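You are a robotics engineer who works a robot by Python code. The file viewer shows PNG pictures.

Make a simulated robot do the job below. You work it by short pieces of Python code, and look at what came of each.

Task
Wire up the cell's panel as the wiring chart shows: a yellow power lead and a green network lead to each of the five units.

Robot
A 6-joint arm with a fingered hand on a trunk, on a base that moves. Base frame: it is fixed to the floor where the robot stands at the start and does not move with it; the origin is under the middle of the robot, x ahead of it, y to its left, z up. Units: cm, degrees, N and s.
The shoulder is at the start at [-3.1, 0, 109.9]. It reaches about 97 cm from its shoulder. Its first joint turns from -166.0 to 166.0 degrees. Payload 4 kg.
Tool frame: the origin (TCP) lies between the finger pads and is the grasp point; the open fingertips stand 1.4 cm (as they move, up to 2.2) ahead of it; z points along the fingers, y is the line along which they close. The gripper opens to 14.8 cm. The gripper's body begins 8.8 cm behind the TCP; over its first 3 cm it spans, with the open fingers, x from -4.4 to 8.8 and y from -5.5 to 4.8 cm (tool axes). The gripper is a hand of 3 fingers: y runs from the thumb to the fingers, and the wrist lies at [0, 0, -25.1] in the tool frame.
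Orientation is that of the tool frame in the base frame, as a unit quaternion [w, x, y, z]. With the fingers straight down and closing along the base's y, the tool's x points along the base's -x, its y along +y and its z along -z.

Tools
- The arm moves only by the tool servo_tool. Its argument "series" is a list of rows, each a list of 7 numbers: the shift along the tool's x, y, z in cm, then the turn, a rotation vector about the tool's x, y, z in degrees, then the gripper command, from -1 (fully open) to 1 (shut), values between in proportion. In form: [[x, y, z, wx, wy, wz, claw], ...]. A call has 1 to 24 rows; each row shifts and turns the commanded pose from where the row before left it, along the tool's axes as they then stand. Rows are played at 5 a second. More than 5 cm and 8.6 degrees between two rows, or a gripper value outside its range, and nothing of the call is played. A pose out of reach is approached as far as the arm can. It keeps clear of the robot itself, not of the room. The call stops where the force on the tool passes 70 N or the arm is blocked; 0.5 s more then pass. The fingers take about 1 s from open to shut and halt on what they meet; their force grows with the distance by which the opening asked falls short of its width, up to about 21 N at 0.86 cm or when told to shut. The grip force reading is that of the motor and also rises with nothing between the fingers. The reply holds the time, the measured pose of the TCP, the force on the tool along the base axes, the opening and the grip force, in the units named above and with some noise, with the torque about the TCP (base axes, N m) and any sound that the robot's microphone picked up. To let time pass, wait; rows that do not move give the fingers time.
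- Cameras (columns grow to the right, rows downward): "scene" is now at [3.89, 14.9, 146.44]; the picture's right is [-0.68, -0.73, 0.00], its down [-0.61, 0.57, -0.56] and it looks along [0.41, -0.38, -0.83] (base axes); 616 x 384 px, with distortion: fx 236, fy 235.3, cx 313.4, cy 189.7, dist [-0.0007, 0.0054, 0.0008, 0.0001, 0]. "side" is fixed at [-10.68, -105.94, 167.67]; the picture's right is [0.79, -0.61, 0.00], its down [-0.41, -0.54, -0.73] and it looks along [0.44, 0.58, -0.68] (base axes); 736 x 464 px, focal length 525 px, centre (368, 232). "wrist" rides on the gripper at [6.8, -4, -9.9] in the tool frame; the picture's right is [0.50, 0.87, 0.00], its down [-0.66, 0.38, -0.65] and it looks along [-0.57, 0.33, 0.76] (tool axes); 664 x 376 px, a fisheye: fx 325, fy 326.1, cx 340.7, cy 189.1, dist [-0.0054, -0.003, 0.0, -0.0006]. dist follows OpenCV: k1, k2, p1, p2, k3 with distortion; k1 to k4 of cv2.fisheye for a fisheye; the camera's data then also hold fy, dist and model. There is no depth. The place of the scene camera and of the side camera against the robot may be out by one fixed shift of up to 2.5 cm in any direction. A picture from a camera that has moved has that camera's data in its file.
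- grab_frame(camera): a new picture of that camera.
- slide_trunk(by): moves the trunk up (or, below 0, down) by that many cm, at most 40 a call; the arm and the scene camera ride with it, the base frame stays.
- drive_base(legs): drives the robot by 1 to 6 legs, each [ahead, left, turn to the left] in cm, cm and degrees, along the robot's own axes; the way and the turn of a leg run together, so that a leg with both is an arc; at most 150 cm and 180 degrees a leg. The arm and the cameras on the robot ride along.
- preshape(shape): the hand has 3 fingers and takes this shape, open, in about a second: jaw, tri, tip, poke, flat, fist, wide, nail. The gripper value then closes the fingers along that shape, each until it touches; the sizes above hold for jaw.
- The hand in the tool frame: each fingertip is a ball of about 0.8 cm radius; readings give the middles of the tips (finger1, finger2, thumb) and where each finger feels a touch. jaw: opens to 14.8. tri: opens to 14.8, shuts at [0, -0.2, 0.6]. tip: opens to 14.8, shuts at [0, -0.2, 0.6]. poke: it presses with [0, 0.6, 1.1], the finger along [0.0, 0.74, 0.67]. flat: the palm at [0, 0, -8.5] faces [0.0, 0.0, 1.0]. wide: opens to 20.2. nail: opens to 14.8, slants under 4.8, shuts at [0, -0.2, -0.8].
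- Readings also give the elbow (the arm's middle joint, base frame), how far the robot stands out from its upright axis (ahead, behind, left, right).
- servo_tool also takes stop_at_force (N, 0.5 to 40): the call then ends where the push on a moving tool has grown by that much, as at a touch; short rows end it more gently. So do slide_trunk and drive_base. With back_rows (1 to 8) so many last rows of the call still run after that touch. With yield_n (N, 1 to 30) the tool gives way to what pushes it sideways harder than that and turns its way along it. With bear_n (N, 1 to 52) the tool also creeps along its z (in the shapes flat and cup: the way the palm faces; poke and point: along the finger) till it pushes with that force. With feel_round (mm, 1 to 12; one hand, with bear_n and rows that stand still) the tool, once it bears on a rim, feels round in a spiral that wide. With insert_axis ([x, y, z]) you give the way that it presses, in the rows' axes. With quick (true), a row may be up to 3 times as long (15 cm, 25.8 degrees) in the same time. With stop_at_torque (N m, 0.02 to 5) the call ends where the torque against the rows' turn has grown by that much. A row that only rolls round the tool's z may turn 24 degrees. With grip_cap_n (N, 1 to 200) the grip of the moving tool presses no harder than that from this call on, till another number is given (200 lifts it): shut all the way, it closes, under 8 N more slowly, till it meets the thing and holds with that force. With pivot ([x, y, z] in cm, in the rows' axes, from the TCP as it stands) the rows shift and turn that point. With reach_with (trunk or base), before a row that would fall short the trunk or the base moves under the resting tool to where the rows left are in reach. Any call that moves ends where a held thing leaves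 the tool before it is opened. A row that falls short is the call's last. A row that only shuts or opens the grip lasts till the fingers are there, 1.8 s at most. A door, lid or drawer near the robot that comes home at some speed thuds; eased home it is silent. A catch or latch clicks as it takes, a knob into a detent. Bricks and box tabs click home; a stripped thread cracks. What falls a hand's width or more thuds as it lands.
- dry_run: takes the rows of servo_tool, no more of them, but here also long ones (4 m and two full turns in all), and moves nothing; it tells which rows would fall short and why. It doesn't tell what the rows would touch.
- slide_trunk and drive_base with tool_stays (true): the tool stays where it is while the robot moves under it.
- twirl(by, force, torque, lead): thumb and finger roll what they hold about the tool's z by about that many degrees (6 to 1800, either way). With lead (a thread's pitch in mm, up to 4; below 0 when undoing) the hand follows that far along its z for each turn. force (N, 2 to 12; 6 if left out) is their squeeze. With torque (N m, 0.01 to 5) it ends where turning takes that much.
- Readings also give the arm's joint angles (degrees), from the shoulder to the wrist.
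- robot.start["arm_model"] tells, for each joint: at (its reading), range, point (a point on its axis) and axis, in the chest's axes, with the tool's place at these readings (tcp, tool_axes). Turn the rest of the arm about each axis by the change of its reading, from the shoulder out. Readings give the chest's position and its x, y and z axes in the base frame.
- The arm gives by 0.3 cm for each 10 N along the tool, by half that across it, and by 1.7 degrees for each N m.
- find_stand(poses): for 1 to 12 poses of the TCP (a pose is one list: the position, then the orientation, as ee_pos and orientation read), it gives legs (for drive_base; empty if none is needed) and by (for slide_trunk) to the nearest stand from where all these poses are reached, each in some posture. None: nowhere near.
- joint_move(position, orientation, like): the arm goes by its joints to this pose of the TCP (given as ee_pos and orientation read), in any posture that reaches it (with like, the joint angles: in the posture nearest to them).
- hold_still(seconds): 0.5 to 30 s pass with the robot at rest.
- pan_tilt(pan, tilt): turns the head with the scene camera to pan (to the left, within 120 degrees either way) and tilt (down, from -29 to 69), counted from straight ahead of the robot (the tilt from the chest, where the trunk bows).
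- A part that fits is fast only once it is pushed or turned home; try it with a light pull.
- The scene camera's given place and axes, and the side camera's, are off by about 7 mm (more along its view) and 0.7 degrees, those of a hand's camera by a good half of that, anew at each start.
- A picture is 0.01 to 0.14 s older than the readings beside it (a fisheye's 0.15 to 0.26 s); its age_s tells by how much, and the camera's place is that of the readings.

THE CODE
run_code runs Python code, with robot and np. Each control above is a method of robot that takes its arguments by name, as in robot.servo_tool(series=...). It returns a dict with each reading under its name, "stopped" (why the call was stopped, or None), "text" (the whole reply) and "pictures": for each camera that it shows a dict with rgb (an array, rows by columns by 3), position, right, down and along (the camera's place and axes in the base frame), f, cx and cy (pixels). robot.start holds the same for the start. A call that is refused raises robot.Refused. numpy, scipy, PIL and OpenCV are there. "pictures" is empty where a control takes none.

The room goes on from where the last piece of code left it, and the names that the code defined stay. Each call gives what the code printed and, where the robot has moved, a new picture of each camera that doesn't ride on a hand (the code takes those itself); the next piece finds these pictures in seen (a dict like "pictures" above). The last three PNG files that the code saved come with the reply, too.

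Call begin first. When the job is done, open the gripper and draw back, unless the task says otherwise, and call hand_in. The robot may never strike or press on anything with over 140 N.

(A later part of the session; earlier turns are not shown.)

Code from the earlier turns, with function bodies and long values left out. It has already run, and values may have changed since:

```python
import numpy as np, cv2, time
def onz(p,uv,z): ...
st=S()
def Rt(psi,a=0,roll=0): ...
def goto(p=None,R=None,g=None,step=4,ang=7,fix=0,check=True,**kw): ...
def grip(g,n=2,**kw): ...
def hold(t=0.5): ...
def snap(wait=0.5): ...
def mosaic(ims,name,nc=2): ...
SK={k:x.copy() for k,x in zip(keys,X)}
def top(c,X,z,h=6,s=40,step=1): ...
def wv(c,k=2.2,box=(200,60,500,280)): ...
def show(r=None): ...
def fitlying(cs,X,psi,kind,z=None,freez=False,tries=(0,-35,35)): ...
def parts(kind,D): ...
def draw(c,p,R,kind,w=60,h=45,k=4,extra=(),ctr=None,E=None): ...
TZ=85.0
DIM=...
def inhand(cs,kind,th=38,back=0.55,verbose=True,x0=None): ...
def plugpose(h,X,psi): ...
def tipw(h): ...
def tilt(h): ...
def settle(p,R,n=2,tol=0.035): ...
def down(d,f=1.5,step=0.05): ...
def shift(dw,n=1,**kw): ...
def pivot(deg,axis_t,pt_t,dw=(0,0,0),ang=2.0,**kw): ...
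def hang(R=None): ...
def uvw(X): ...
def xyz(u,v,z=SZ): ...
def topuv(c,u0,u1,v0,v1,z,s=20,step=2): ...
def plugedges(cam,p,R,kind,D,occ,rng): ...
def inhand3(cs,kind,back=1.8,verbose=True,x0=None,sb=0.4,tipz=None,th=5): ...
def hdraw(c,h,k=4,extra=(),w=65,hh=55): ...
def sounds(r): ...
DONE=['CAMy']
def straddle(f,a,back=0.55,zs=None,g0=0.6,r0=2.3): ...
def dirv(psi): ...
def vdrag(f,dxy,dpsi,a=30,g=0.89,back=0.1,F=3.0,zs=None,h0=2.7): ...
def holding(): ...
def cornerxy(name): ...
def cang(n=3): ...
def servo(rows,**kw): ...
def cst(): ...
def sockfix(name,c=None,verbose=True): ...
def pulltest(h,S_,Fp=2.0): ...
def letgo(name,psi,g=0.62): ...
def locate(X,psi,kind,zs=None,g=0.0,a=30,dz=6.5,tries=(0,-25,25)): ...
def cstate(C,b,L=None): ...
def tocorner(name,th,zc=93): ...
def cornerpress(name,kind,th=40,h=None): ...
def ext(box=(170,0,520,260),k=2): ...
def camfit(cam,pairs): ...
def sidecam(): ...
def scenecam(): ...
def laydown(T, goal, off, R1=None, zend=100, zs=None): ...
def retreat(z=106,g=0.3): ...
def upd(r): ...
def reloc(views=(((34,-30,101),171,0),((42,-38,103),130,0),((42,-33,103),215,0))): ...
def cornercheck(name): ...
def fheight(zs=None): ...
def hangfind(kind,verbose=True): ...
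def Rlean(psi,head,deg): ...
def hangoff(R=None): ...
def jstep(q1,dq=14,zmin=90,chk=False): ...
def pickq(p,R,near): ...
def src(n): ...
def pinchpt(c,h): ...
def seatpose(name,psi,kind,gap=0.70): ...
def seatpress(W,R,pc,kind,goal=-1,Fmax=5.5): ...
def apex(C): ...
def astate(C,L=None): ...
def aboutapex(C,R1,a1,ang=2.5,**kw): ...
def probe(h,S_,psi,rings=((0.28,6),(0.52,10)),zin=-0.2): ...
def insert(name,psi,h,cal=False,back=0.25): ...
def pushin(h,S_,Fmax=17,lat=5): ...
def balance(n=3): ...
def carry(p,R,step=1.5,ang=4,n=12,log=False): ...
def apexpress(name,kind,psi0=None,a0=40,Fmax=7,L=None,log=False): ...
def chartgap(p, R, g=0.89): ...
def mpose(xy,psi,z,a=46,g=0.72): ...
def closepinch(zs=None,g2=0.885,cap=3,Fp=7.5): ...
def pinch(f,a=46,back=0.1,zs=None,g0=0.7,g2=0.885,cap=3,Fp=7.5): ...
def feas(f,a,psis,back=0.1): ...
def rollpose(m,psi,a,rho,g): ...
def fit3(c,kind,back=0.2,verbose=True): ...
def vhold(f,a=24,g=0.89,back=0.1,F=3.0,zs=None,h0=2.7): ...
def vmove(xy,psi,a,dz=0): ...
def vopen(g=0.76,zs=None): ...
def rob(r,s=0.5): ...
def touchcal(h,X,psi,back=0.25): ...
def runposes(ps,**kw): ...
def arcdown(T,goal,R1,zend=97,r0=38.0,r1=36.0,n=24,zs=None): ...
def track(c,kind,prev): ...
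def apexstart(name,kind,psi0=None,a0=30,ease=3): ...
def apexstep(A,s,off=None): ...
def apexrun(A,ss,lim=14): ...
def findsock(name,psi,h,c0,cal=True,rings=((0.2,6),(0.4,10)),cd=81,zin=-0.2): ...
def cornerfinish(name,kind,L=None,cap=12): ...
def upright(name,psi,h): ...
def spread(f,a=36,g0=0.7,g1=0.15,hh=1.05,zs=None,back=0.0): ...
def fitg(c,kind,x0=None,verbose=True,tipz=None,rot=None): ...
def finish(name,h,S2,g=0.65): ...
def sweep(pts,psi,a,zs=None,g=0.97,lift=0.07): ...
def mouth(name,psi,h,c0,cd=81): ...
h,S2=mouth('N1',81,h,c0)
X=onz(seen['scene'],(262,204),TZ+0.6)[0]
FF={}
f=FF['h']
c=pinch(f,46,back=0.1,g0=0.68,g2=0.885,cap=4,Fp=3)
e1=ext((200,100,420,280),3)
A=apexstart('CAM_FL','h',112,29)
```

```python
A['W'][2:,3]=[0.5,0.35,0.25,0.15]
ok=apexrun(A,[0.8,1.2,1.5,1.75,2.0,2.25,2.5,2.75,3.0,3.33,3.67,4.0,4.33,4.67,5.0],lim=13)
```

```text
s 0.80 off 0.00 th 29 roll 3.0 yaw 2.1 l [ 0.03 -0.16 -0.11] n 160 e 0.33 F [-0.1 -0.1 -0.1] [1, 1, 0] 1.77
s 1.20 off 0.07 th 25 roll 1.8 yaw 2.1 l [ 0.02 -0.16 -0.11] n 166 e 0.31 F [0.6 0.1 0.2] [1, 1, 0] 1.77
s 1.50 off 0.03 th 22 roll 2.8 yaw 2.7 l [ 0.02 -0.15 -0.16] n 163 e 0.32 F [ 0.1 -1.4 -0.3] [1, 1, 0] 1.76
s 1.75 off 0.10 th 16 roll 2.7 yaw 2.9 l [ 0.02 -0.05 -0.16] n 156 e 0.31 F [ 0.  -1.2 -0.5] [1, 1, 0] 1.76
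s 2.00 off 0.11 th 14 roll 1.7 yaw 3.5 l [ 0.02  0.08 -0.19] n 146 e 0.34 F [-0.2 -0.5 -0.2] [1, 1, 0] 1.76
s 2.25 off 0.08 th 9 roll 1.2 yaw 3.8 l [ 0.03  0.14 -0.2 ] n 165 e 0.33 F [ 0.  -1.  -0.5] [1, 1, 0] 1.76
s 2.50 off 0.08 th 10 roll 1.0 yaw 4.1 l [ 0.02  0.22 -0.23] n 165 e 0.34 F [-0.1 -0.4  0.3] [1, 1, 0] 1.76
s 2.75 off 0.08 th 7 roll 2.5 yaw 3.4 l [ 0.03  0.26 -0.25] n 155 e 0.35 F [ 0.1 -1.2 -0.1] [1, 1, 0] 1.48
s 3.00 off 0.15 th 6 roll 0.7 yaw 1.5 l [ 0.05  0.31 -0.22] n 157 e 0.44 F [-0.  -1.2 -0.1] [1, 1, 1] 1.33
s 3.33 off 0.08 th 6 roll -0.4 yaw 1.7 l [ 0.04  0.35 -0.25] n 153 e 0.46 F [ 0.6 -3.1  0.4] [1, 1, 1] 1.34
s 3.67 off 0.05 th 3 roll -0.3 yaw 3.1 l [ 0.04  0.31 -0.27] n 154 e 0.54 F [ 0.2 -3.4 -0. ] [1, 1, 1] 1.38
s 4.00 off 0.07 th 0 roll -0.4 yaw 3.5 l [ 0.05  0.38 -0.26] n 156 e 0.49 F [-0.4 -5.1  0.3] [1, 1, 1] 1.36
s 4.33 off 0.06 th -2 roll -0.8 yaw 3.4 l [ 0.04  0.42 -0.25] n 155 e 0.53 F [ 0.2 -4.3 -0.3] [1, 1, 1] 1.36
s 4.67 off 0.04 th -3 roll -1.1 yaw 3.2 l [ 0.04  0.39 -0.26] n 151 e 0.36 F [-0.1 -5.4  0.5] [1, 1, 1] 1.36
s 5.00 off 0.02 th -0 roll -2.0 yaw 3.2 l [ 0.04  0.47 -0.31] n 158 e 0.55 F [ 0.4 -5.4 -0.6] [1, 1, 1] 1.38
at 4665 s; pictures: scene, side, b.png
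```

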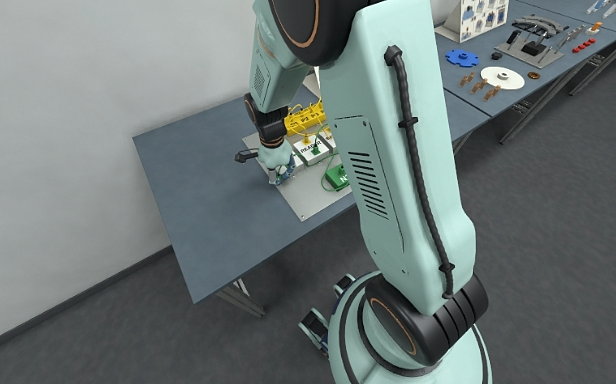

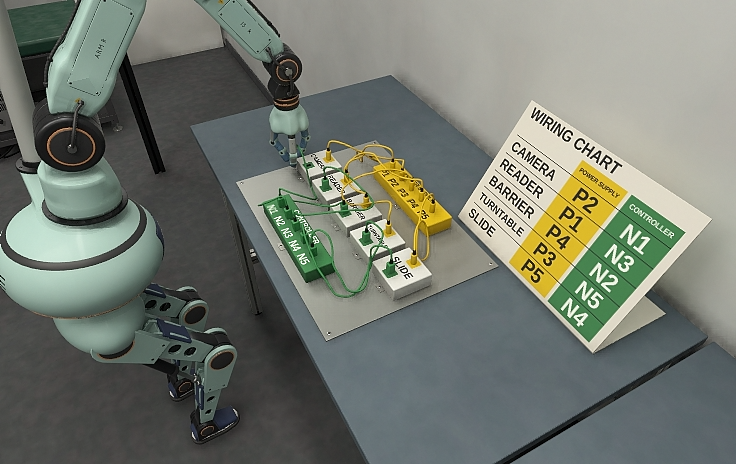

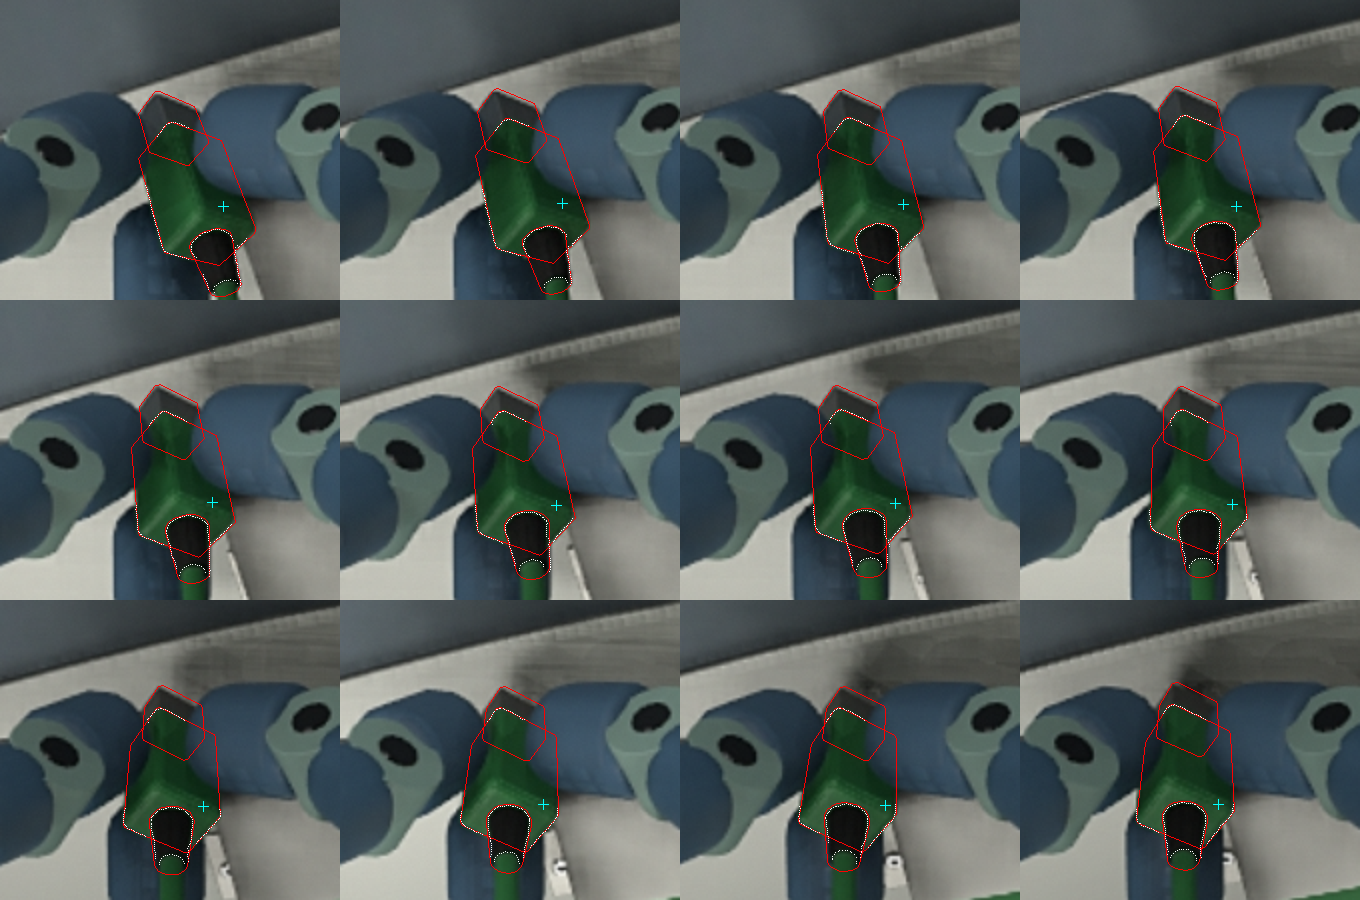

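```python
shift(dirv(126)*0.22,2); h=cornerfinish('CAM_FL','h',[],11)
carry((39,-10.5,95.5),Rt(171,0),1.0,5); c0=snap(); h=fitg(c0,'h',h['x0']); show()
p,R=plugpose(h,SK['CAMg']+[0,0,2.2],171); carry(p,R,1.2,4); d,c=sockfix('CAMg'); mosaic([wv(c,2,(100,0,600,376))],'c.png',1); mosaic([ext((220,100,420,280),4)],'b.png',1)
```

```text
out 0.21 side -0.05 z 3.13 Fb 2.5 Fz 0.2 [True, True, True] 1.37
out 0.20 side 0.04 z 2.73 Fb 3.5 Fz 0.4 [True, True, True] 1.37
balance (array([ 0.07, -0.21]), array([1.44, 1.38, 1.41]))
p [39.53 -6.21 94.53] F [0.15, 0.43, -0.43] w 1.23 gf 10.8 tips [[1.25, 0.48, 0.55], [-1.22, 0.5, 0.52], [0.02, -1.23, 0.47]] {'touch': [[0.67, 0.47, 0.46], [-0.62, 0.54, 0.47], [0.02, -0.61, 0.52]]} 
fitg p [0.02 0.14 0.64] tip [0.1  0.02 3.18] ang [2.6 1.9 0.2] bias -0.47 n [63, 71, 16] err 0.41
fitg p [0.02 0.14 0.63] tip [0.08 0.02 3.18] ang [2.7 1.5 0.3] bias -0.50 n [60, 71, 16] err 0.38
p [ 39.02 -10.62  95.57] F [0.14, -0.19, -0.1] w 1.23 gf 11.1 tips [[1.25, 0.48, 0.55], [-1.22, 0.5, 0.52], [0.02, -1.23, 0.47]] {'touch': [[0.73, 0.56, 0.49], [-0.61, 0.52, 0.54], [0.01, -0.52, 0.49]]} 
socket seen off by [0.06 0.01 0.  ]
at 4679 s; pictures: scene, side, a.png, c.png, b.png
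```

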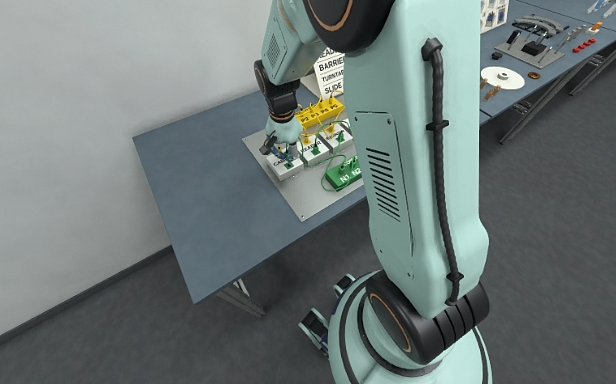

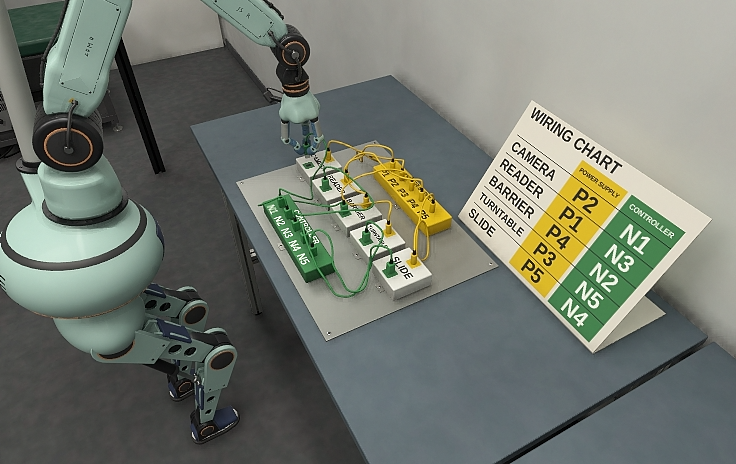

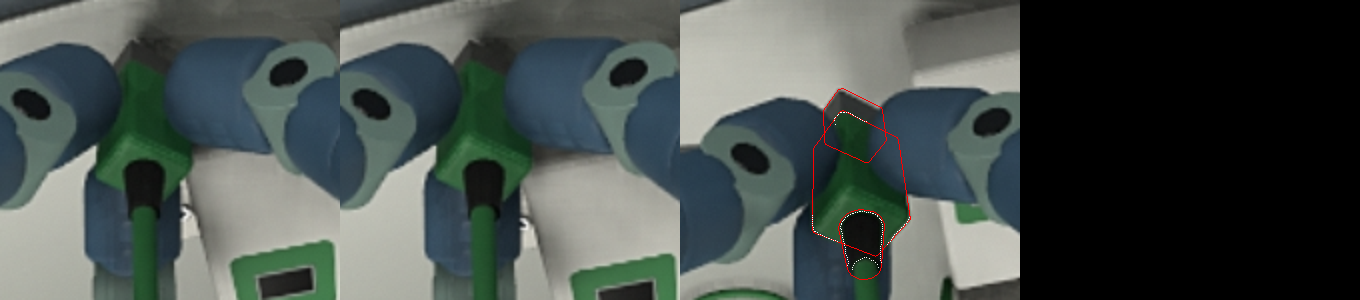

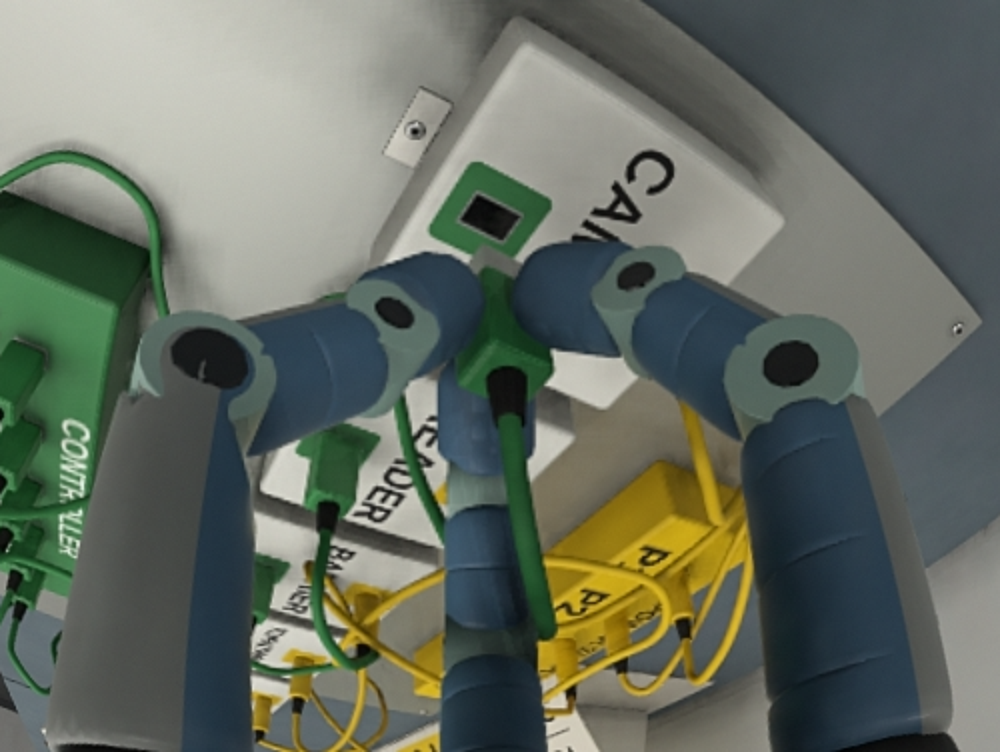

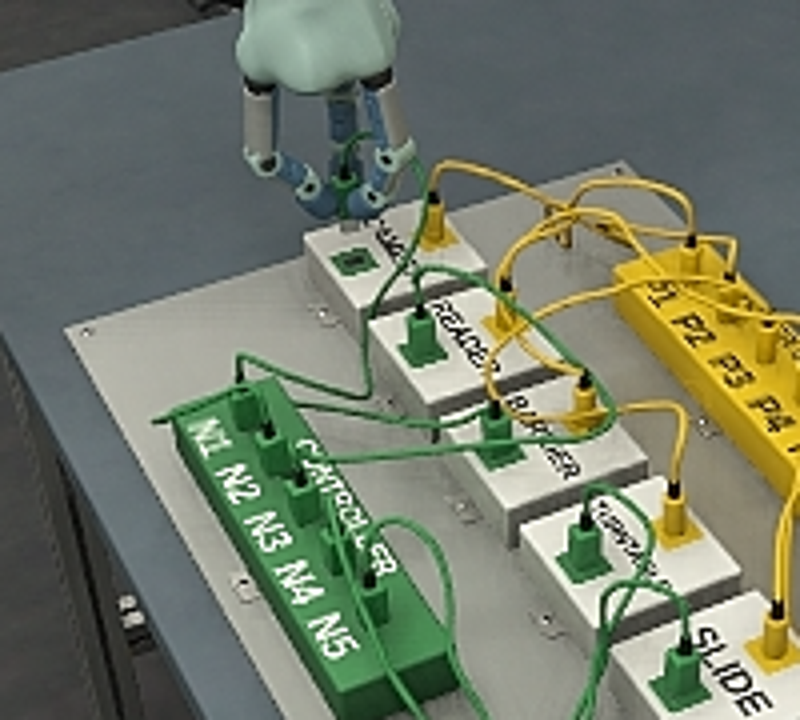

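```python
import subprocess
t=open('lib62.py').read(); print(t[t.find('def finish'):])
h,S2=mouth('CAMg',171,h,c0)
```

```text
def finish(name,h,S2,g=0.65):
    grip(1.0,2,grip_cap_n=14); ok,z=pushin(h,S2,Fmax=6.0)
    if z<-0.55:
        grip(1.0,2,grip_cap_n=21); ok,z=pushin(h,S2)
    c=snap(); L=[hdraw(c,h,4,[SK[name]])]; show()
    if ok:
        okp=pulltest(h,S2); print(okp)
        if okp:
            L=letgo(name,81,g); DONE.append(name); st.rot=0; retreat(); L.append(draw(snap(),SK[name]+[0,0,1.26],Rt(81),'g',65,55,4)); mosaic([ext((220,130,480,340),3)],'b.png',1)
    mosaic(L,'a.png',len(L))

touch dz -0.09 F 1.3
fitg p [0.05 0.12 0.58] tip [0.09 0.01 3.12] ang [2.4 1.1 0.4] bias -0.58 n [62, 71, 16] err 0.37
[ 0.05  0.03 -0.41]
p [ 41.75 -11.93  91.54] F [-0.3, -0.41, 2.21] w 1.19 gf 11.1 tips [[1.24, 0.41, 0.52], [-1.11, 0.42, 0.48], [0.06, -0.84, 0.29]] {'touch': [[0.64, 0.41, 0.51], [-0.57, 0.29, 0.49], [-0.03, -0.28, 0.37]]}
at 4692 s; pictures: scene, side, a.png
```

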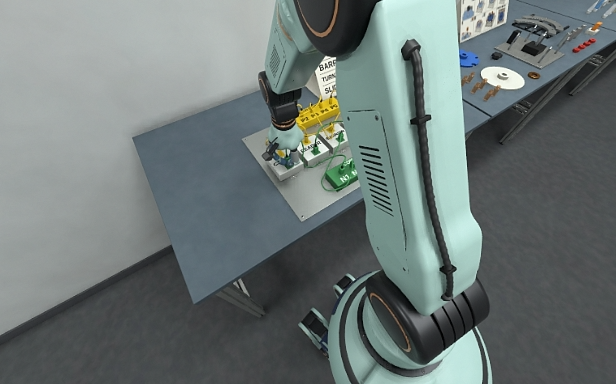

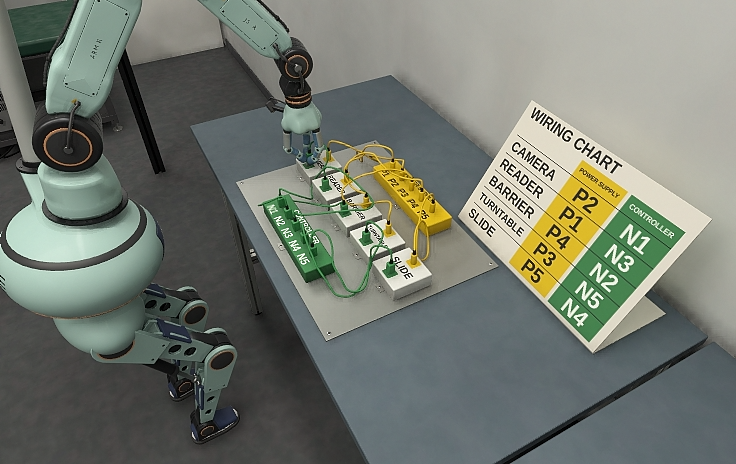

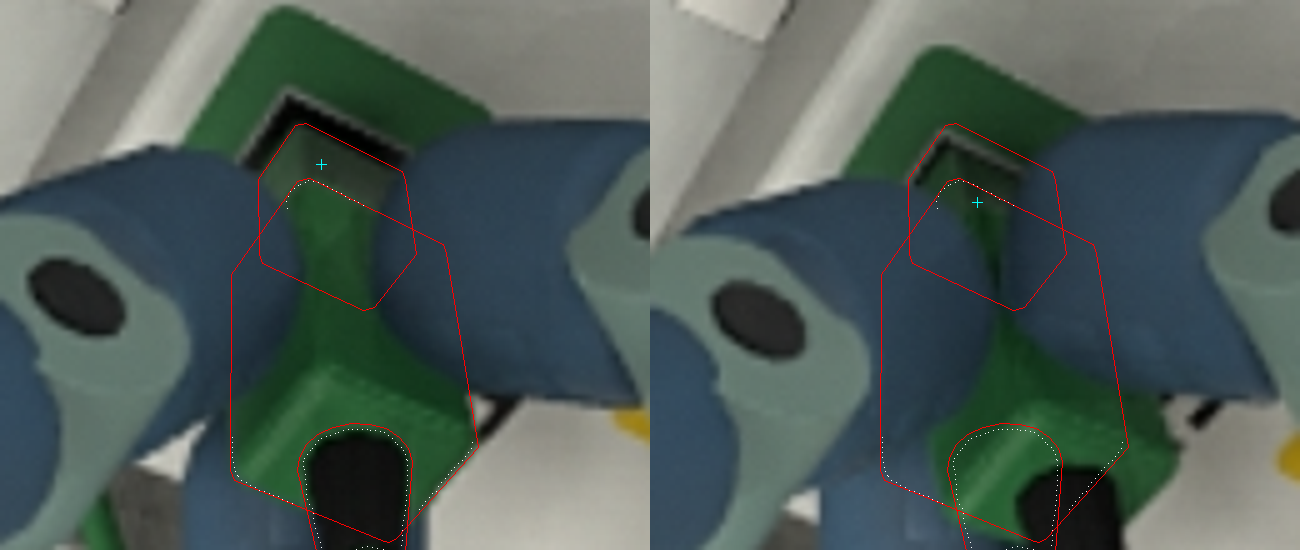

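```python
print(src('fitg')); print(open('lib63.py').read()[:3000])
hold(); show(); c=snap(); print(h['x0'])
from PIL import Image
Image.fromarray(c['rgb']).resize((1328,752),Image.LANCZOS).save('a.png')
```

```text
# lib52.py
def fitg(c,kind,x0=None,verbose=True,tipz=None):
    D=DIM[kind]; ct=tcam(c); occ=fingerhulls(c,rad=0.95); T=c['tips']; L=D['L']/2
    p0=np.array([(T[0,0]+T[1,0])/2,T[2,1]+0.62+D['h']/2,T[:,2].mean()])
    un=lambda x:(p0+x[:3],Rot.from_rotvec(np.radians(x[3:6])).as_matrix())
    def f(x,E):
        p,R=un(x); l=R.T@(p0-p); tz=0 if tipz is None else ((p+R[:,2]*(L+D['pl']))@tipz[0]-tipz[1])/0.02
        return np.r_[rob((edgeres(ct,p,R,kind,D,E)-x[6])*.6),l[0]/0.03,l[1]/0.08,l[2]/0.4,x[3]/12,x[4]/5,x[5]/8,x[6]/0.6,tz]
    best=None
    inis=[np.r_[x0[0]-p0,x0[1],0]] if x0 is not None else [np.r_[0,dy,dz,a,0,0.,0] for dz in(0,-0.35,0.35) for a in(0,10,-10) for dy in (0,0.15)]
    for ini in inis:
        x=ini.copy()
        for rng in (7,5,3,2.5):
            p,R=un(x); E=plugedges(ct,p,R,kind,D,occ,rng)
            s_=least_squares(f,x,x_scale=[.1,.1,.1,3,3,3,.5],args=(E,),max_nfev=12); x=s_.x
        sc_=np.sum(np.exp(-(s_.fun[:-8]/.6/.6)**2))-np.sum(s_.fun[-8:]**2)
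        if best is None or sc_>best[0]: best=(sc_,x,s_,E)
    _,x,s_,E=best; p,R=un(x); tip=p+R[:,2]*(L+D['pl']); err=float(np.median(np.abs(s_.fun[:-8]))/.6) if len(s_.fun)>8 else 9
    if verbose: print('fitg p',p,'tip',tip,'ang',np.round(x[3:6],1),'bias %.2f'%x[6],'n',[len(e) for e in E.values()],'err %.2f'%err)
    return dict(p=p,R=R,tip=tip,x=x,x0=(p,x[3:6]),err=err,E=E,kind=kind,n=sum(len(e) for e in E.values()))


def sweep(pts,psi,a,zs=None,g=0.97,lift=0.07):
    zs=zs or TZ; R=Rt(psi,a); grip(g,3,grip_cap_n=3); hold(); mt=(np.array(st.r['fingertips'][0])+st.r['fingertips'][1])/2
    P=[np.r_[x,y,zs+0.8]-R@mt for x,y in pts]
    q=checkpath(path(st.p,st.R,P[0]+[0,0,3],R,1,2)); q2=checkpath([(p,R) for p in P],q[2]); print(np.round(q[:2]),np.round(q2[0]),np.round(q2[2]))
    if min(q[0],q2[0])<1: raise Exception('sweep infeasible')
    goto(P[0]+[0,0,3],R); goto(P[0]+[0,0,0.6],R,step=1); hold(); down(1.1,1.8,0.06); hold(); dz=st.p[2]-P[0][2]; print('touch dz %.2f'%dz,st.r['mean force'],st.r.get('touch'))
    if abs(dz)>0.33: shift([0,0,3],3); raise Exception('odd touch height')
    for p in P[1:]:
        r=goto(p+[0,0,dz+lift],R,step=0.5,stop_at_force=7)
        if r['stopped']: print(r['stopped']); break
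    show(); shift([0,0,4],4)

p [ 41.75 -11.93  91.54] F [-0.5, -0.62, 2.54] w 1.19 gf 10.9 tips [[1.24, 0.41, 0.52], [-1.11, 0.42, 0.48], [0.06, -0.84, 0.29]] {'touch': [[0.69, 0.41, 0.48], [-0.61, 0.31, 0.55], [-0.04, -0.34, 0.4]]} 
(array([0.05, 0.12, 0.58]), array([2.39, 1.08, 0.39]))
at 4693 s; pictures: scene, side, a.png
```

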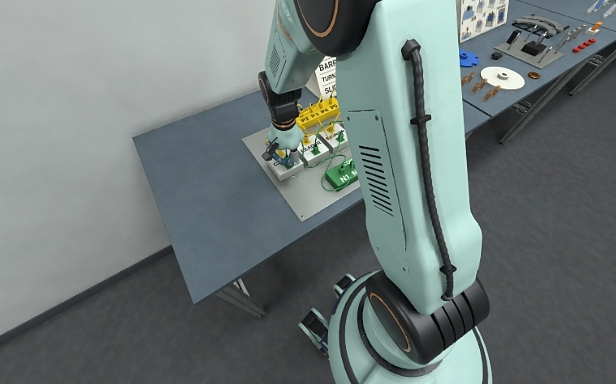

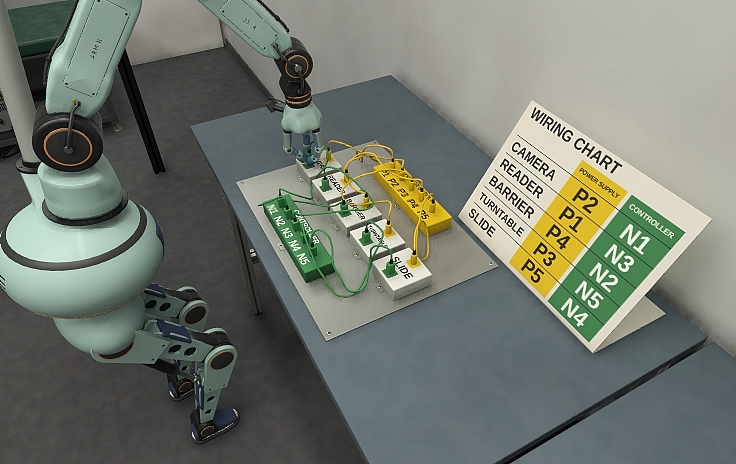

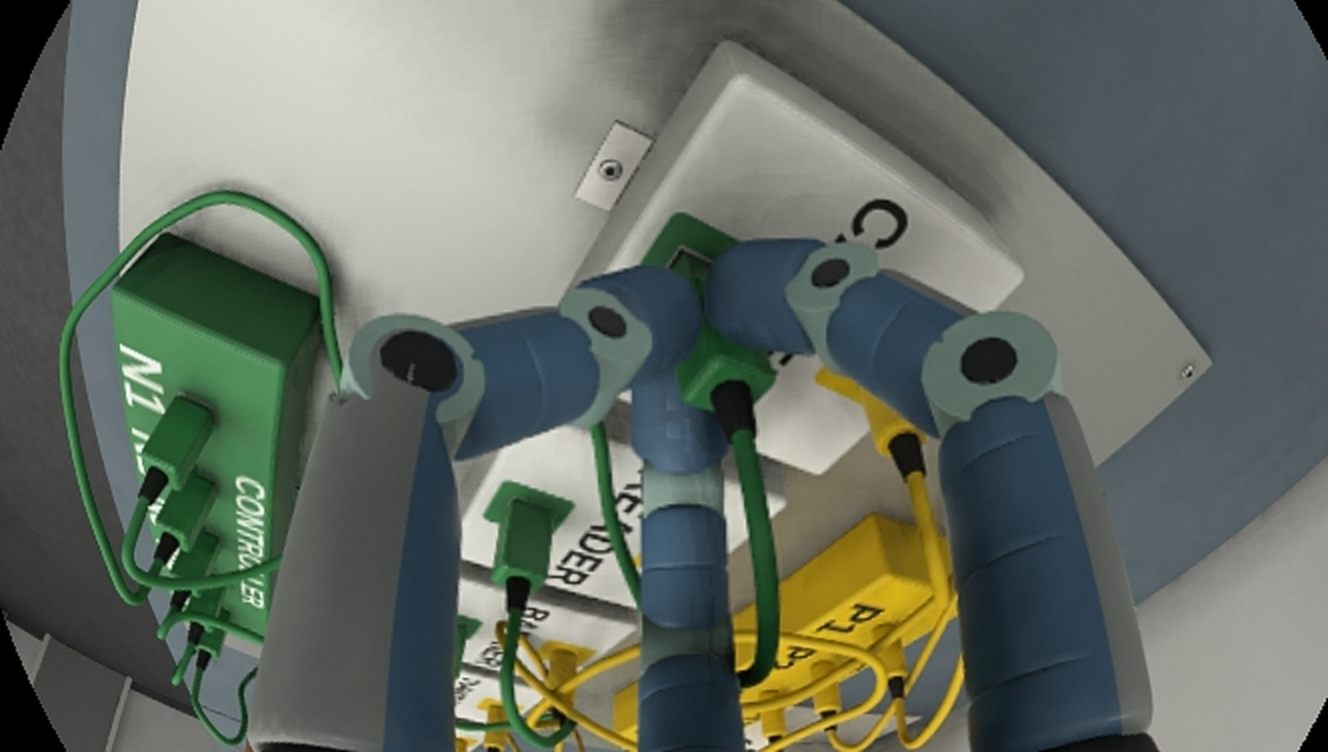

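```python
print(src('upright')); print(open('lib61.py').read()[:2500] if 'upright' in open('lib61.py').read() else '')
fits=[]
for dy,a in [(0.25,0),(0.25,8),(0.25,15),(0.35,10),(0.2,-8)]:
    fits.append(fitg(c,'h',(np.array([0.05,0.12+dy,0.58]),np.array([a,0,0.]))))
mosaic([hdraw(c,f_,5,[S2]) for f_ in fits[:4]],'a.png',2)
for f_ in fits: print(tipw(f_)-S2, st.R@f_['R'][:,2])
```

```text
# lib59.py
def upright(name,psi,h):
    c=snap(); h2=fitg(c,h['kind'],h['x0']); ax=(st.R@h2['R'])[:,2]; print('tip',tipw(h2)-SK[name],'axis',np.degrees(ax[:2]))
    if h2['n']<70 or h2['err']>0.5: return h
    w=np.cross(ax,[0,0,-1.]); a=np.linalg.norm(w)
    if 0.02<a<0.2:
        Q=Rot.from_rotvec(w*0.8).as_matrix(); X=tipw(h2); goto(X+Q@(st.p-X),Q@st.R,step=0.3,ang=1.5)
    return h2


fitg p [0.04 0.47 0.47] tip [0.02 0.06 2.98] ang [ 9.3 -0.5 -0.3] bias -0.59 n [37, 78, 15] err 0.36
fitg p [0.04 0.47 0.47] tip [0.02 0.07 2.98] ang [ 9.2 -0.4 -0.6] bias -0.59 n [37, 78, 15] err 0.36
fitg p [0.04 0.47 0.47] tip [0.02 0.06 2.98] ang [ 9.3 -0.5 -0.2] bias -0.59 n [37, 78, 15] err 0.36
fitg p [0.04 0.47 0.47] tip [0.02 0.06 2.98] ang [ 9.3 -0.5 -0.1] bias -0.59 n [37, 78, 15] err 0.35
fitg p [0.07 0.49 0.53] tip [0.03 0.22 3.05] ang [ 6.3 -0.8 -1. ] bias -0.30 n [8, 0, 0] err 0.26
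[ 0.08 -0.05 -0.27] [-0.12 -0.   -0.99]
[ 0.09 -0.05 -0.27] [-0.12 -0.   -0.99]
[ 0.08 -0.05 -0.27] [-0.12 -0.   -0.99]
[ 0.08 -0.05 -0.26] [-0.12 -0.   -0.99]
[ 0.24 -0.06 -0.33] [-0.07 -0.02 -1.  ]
at 4693 s; pictures: a.png
```

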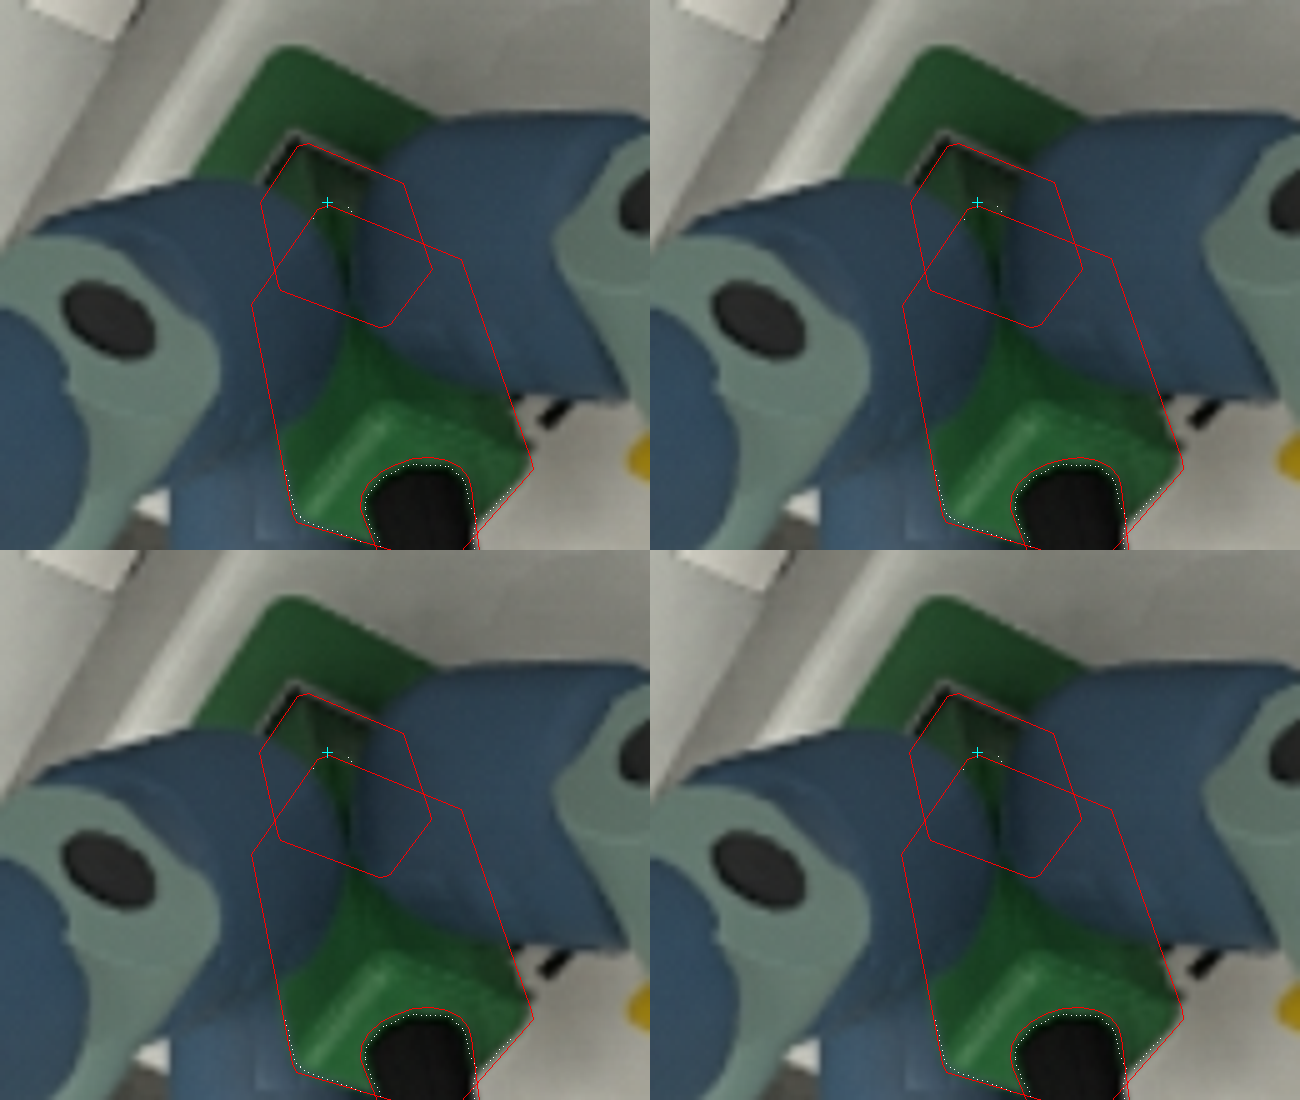

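```python
h=fits[0]
h=upright('CAMg',171,h); hold(); show(); c=snap(); h=fitg(c,'h',h['x0']); print(tipw(h)-S2, st.R@h['R'][:,2])
L=[hdraw(c,h,5,[S2])]
down(0.4,3.0,0.06); hold(); show(); c=snap(); h=fitg(c,'h',h['x0']); print(tipw(h)-S2, st.R@h['R'][:,2])
L.append(hdraw(c,h,5,[S2])); mosaic(L,'a.png',2)
```

```text
fitg p [0.04 0.47 0.46] tip [0.01 0.07 2.98] ang [ 9.1 -0.7  0.1] bias -0.61 n [37, 78, 15] err 0.35
tip [ 0.09 -0.06 -0.26] axis [-6.87 -0.38]
p [ 41.44 -11.95  91.44] F [-0.1, -0.44, 0.75] w 1.19 gf 10.9 tips [[1.24, 0.41, 0.52], [-1.11, 0.42, 0.48], [0.06, -0.84, 0.29]] {'touch': [[0.72, 0.42, 0.54], [-0.65, 0.3, 0.54], [0.0, -0.28, 0.45]]} 
fitg p [0.04 0.48 0.47] tip [-0.01  0.06  2.98] ang [ 9.5 -1.  -0.6] bias -0.68 n [37, 75, 15] err 0.36
[ 0.03 -0.09 -0.34] [-0.04 -0.01 -1.  ]
p [ 41.44 -11.96  91.4 ] F [0.07, 0.35, 1.01] w 1.18 gf 10.2 tips [[1.24, 0.41, 0.52], [-1.11, 0.42, 0.48], [0.06, -0.84, 0.29]] {'touch': [[0.68, 0.35, 0.49], [-0.57, 0.26, 0.59], [0.01, -0.33, 0.47]]} 
fitg p [0.04 0.48 0.47] tip [0.01 0.08 2.98] ang [ 9.  -0.6 -1. ] bias -0.66 n [35, 77, 15] err 0.33
[ 0.05 -0.08 -0.37] [-0.03 -0.   -1.  ]
at 4698 s; pictures: scene, side, a.png
```

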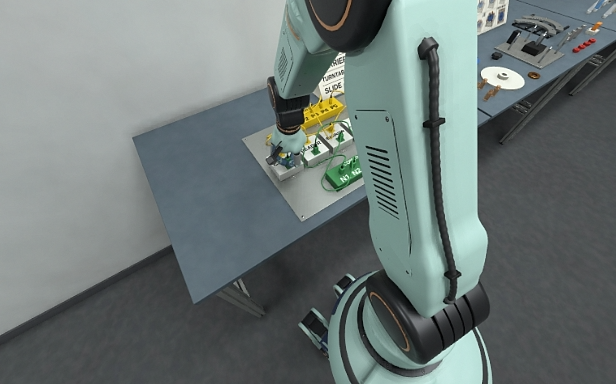

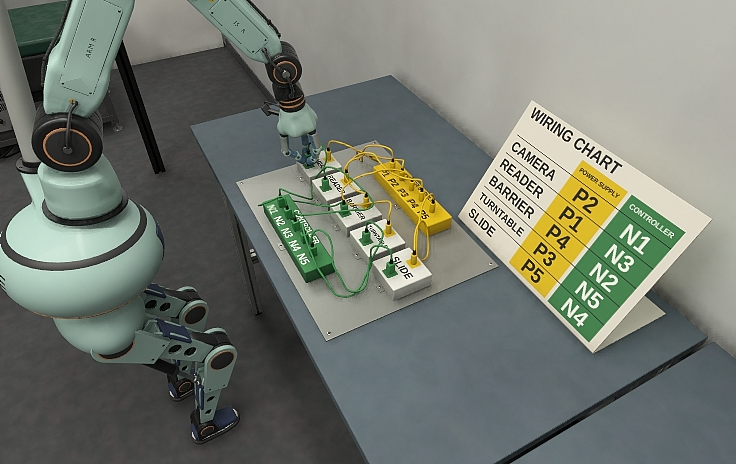

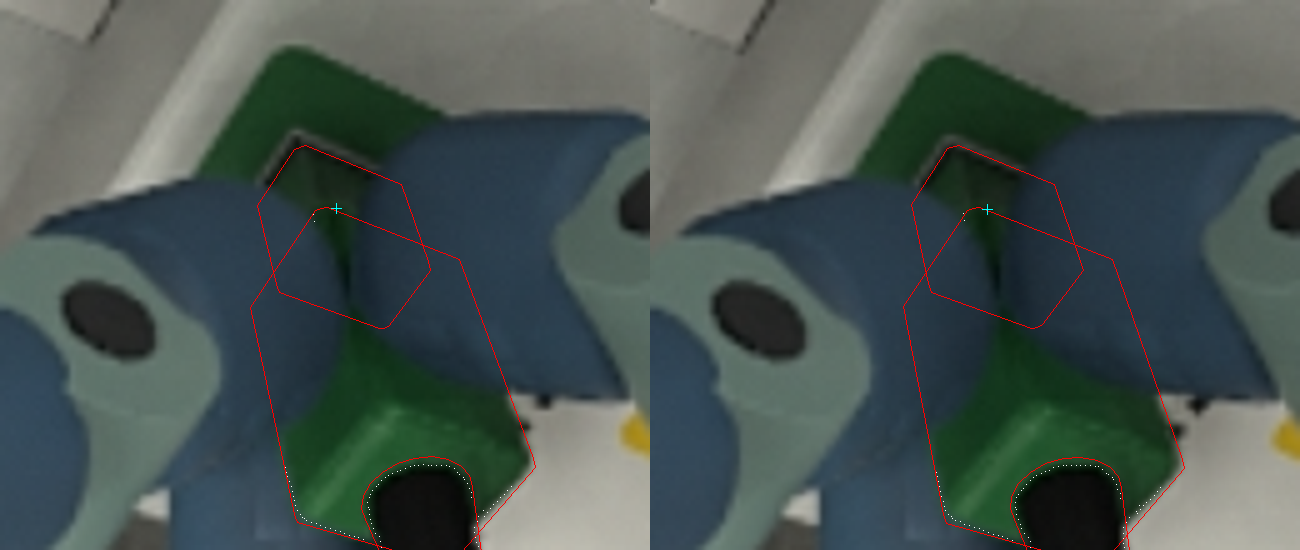

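```python
ok,z=pushin(h,S2,Fmax=6.0); show(); c=snap(); h2=fitg(c,'h',h['x0']); print(tipw(h2)-S2, st.R@h2['R'][:,2])
mosaic([hdraw(c,h,5,[S2]),hdraw(c,h2,5,[S2])],'a.png',2)
```

```text
first contact [ 0.06 -0.06 -0.37] [-0.02, -0.38, 0.85]
[(-0.37, 2.5), (-0.44, 4.0), (-0.56, 3.3), (-0.64, 3.5), (-0.64, 4.4), (-0.71, 6.0)] F [-0.77, -0.33, 6.03] []
p [ 41.53 -11.93  91.06] F [-0.77, -0.33, 6.03] w 1.19 gf 11.2 tips [[1.24, 0.41, 0.52], [-1.11, 0.42, 0.48], [0.06, -0.84, 0.29]] {'touch': [[0.73, 0.43, 0.46], [-0.62, 0.37, 0.48], [-0.01, -0.35, 0.48]]} 
fitg p [0.05 0.48 0.45] tip [0.05 0.02 2.96] ang [10.5  0.1  0. ] bias -0.48 n [39, 78, 15] err 0.35
[ 0.1   0.   -0.69] [-0.05  0.01 -1.  ]
at 4706 s; pictures: scene, side, a.png
```

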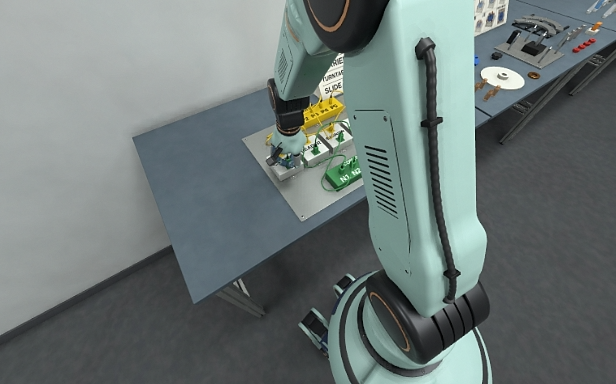

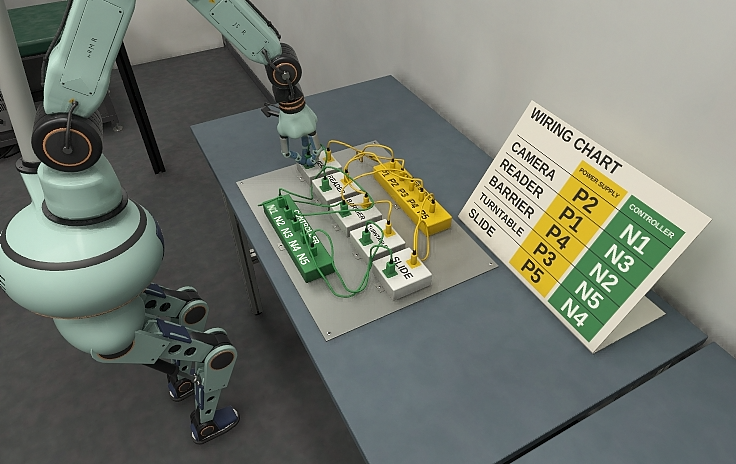

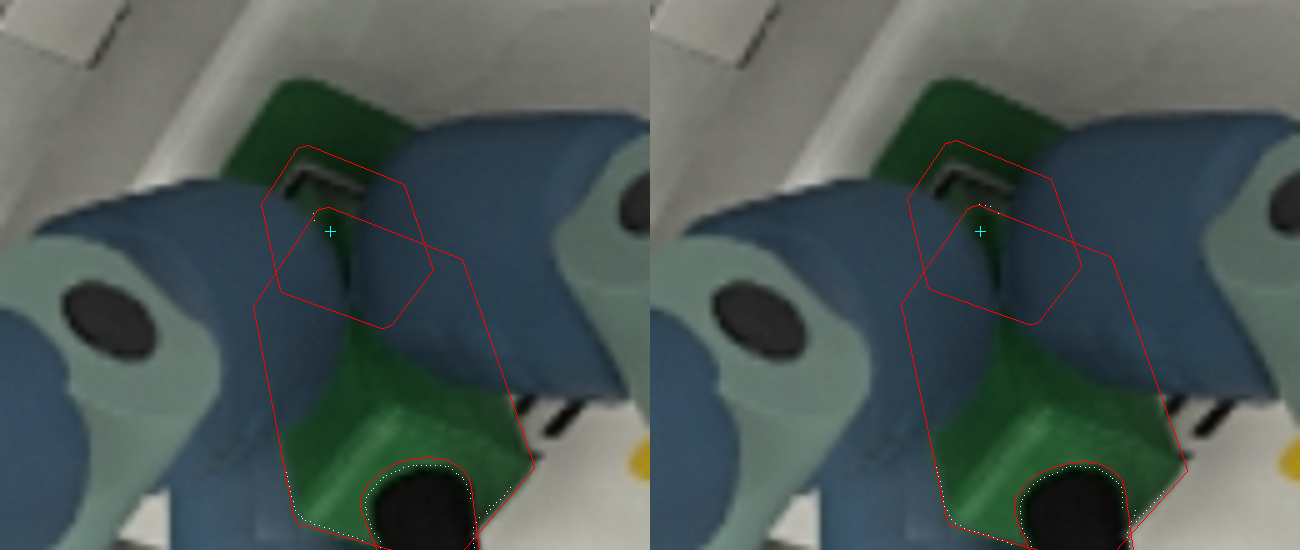

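```python
h=h2
grip(1.0,2,grip_cap_n=21); ok,z=pushin(h,S2); show()
c=snap(); L=[hdraw(c,h,5,[SK['CAMg']])]
if ok:
    okp=pulltest(h,S2); print(okp); c=snap(); L.append(hdraw(c,h,5,[SK['CAMg']]))
mosaic(L,'a.png',len(L))
```

```text
first contact [ 0.01  0.02 -0.74] [-1.48, 0.05, 4.83]
heard snap
[(-0.81, 6.6), (-0.85, 8.6), (-0.88, 10.4), (-0.92, 11.1), (-0.92, 11.6), (-1.04, 13.6), (-1.19, 11.4), (-1.39, 10.7), (-1.43, 11.5), (-1.42, 13.1)] F [-1.8, 0.43, 13.07] ['snap']
p [ 41.43 -11.92  90.33] F [-2.6, 0.7, 13.5] w 1.16 gf 21.1 tips [[1.16, 0.43, 0.48], [-1.08, 0.34, 0.39], [-0.03, -0.66, 0.18]] {'touch': [[0.6, 0.44, 0.42], [-0.69, 0.32, 0.4], [0.11, -0.12, 0.34]]} 
pull [-0.33, 0.12, -2.86] rise 0.18
True
at 4726 s; pictures: scene, side, a.png
```

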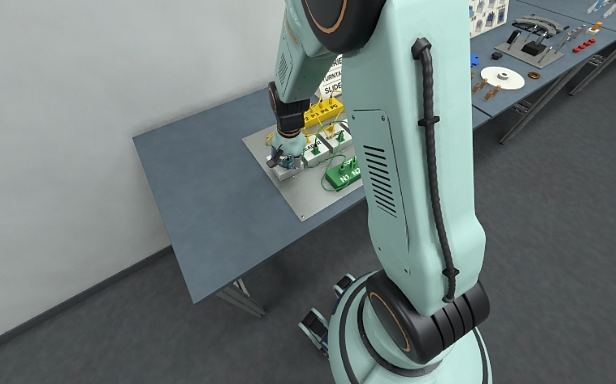

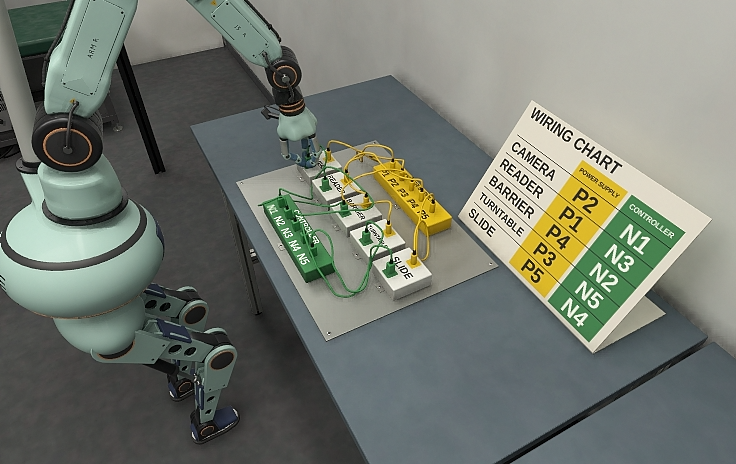

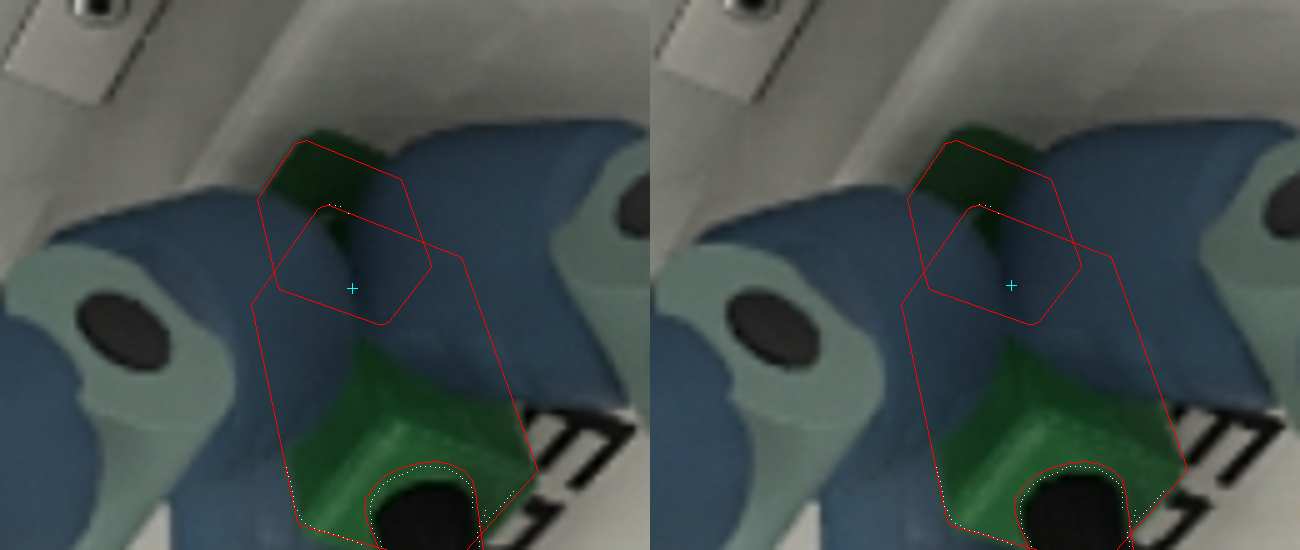

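```python
L=letgo('CAMg',81,0.65); DONE.append('CAMg'); st.rot=0; retreat(); c=snap(); L.append(draw(c,SK['CAMg']+[0,0,1.26],Rt(81),'g',65,55,4)); mosaic([ext((220,130,480,340),4)],'b.png',1)
mosaic(L,'a.png',len(L)); Image.fromarray(c['rgb']).resize((1328,752),Image.LANCZOS).save('c.png'); show(); print(st.r['joints'] if 'joints' in st.r else st.r.keys())
```

```text
retreat [ 41.37 -11.95 106.07] [0.17, 0.1, -0.5]
p [ 41.37 -11.95 106.07] F [0.23, 0.36, 0.27] w 5.16 gf 0.0 tips [[2.91, 1.69, 0.64], [-2.87, 1.74, 0.56], [0.05, -3.37, 0.58]] {} 
dict_keys(['stopped', 'text', 'time', 'ee_pos', 'orientation', 'contact_force', 'mean force', 'torque', 'grip_width', 'gripper_force', 'shape', 'fingertips', 'joint angles', 'elbow', 'trunk travel left (down, up)', 'robot x, y, heading', 'stands out', 'chest position', 'chest axes', 'head pan, tilt', 'pictures'])
at 4735 s; pictures: scene, side, b.png, a.png, c.png
```

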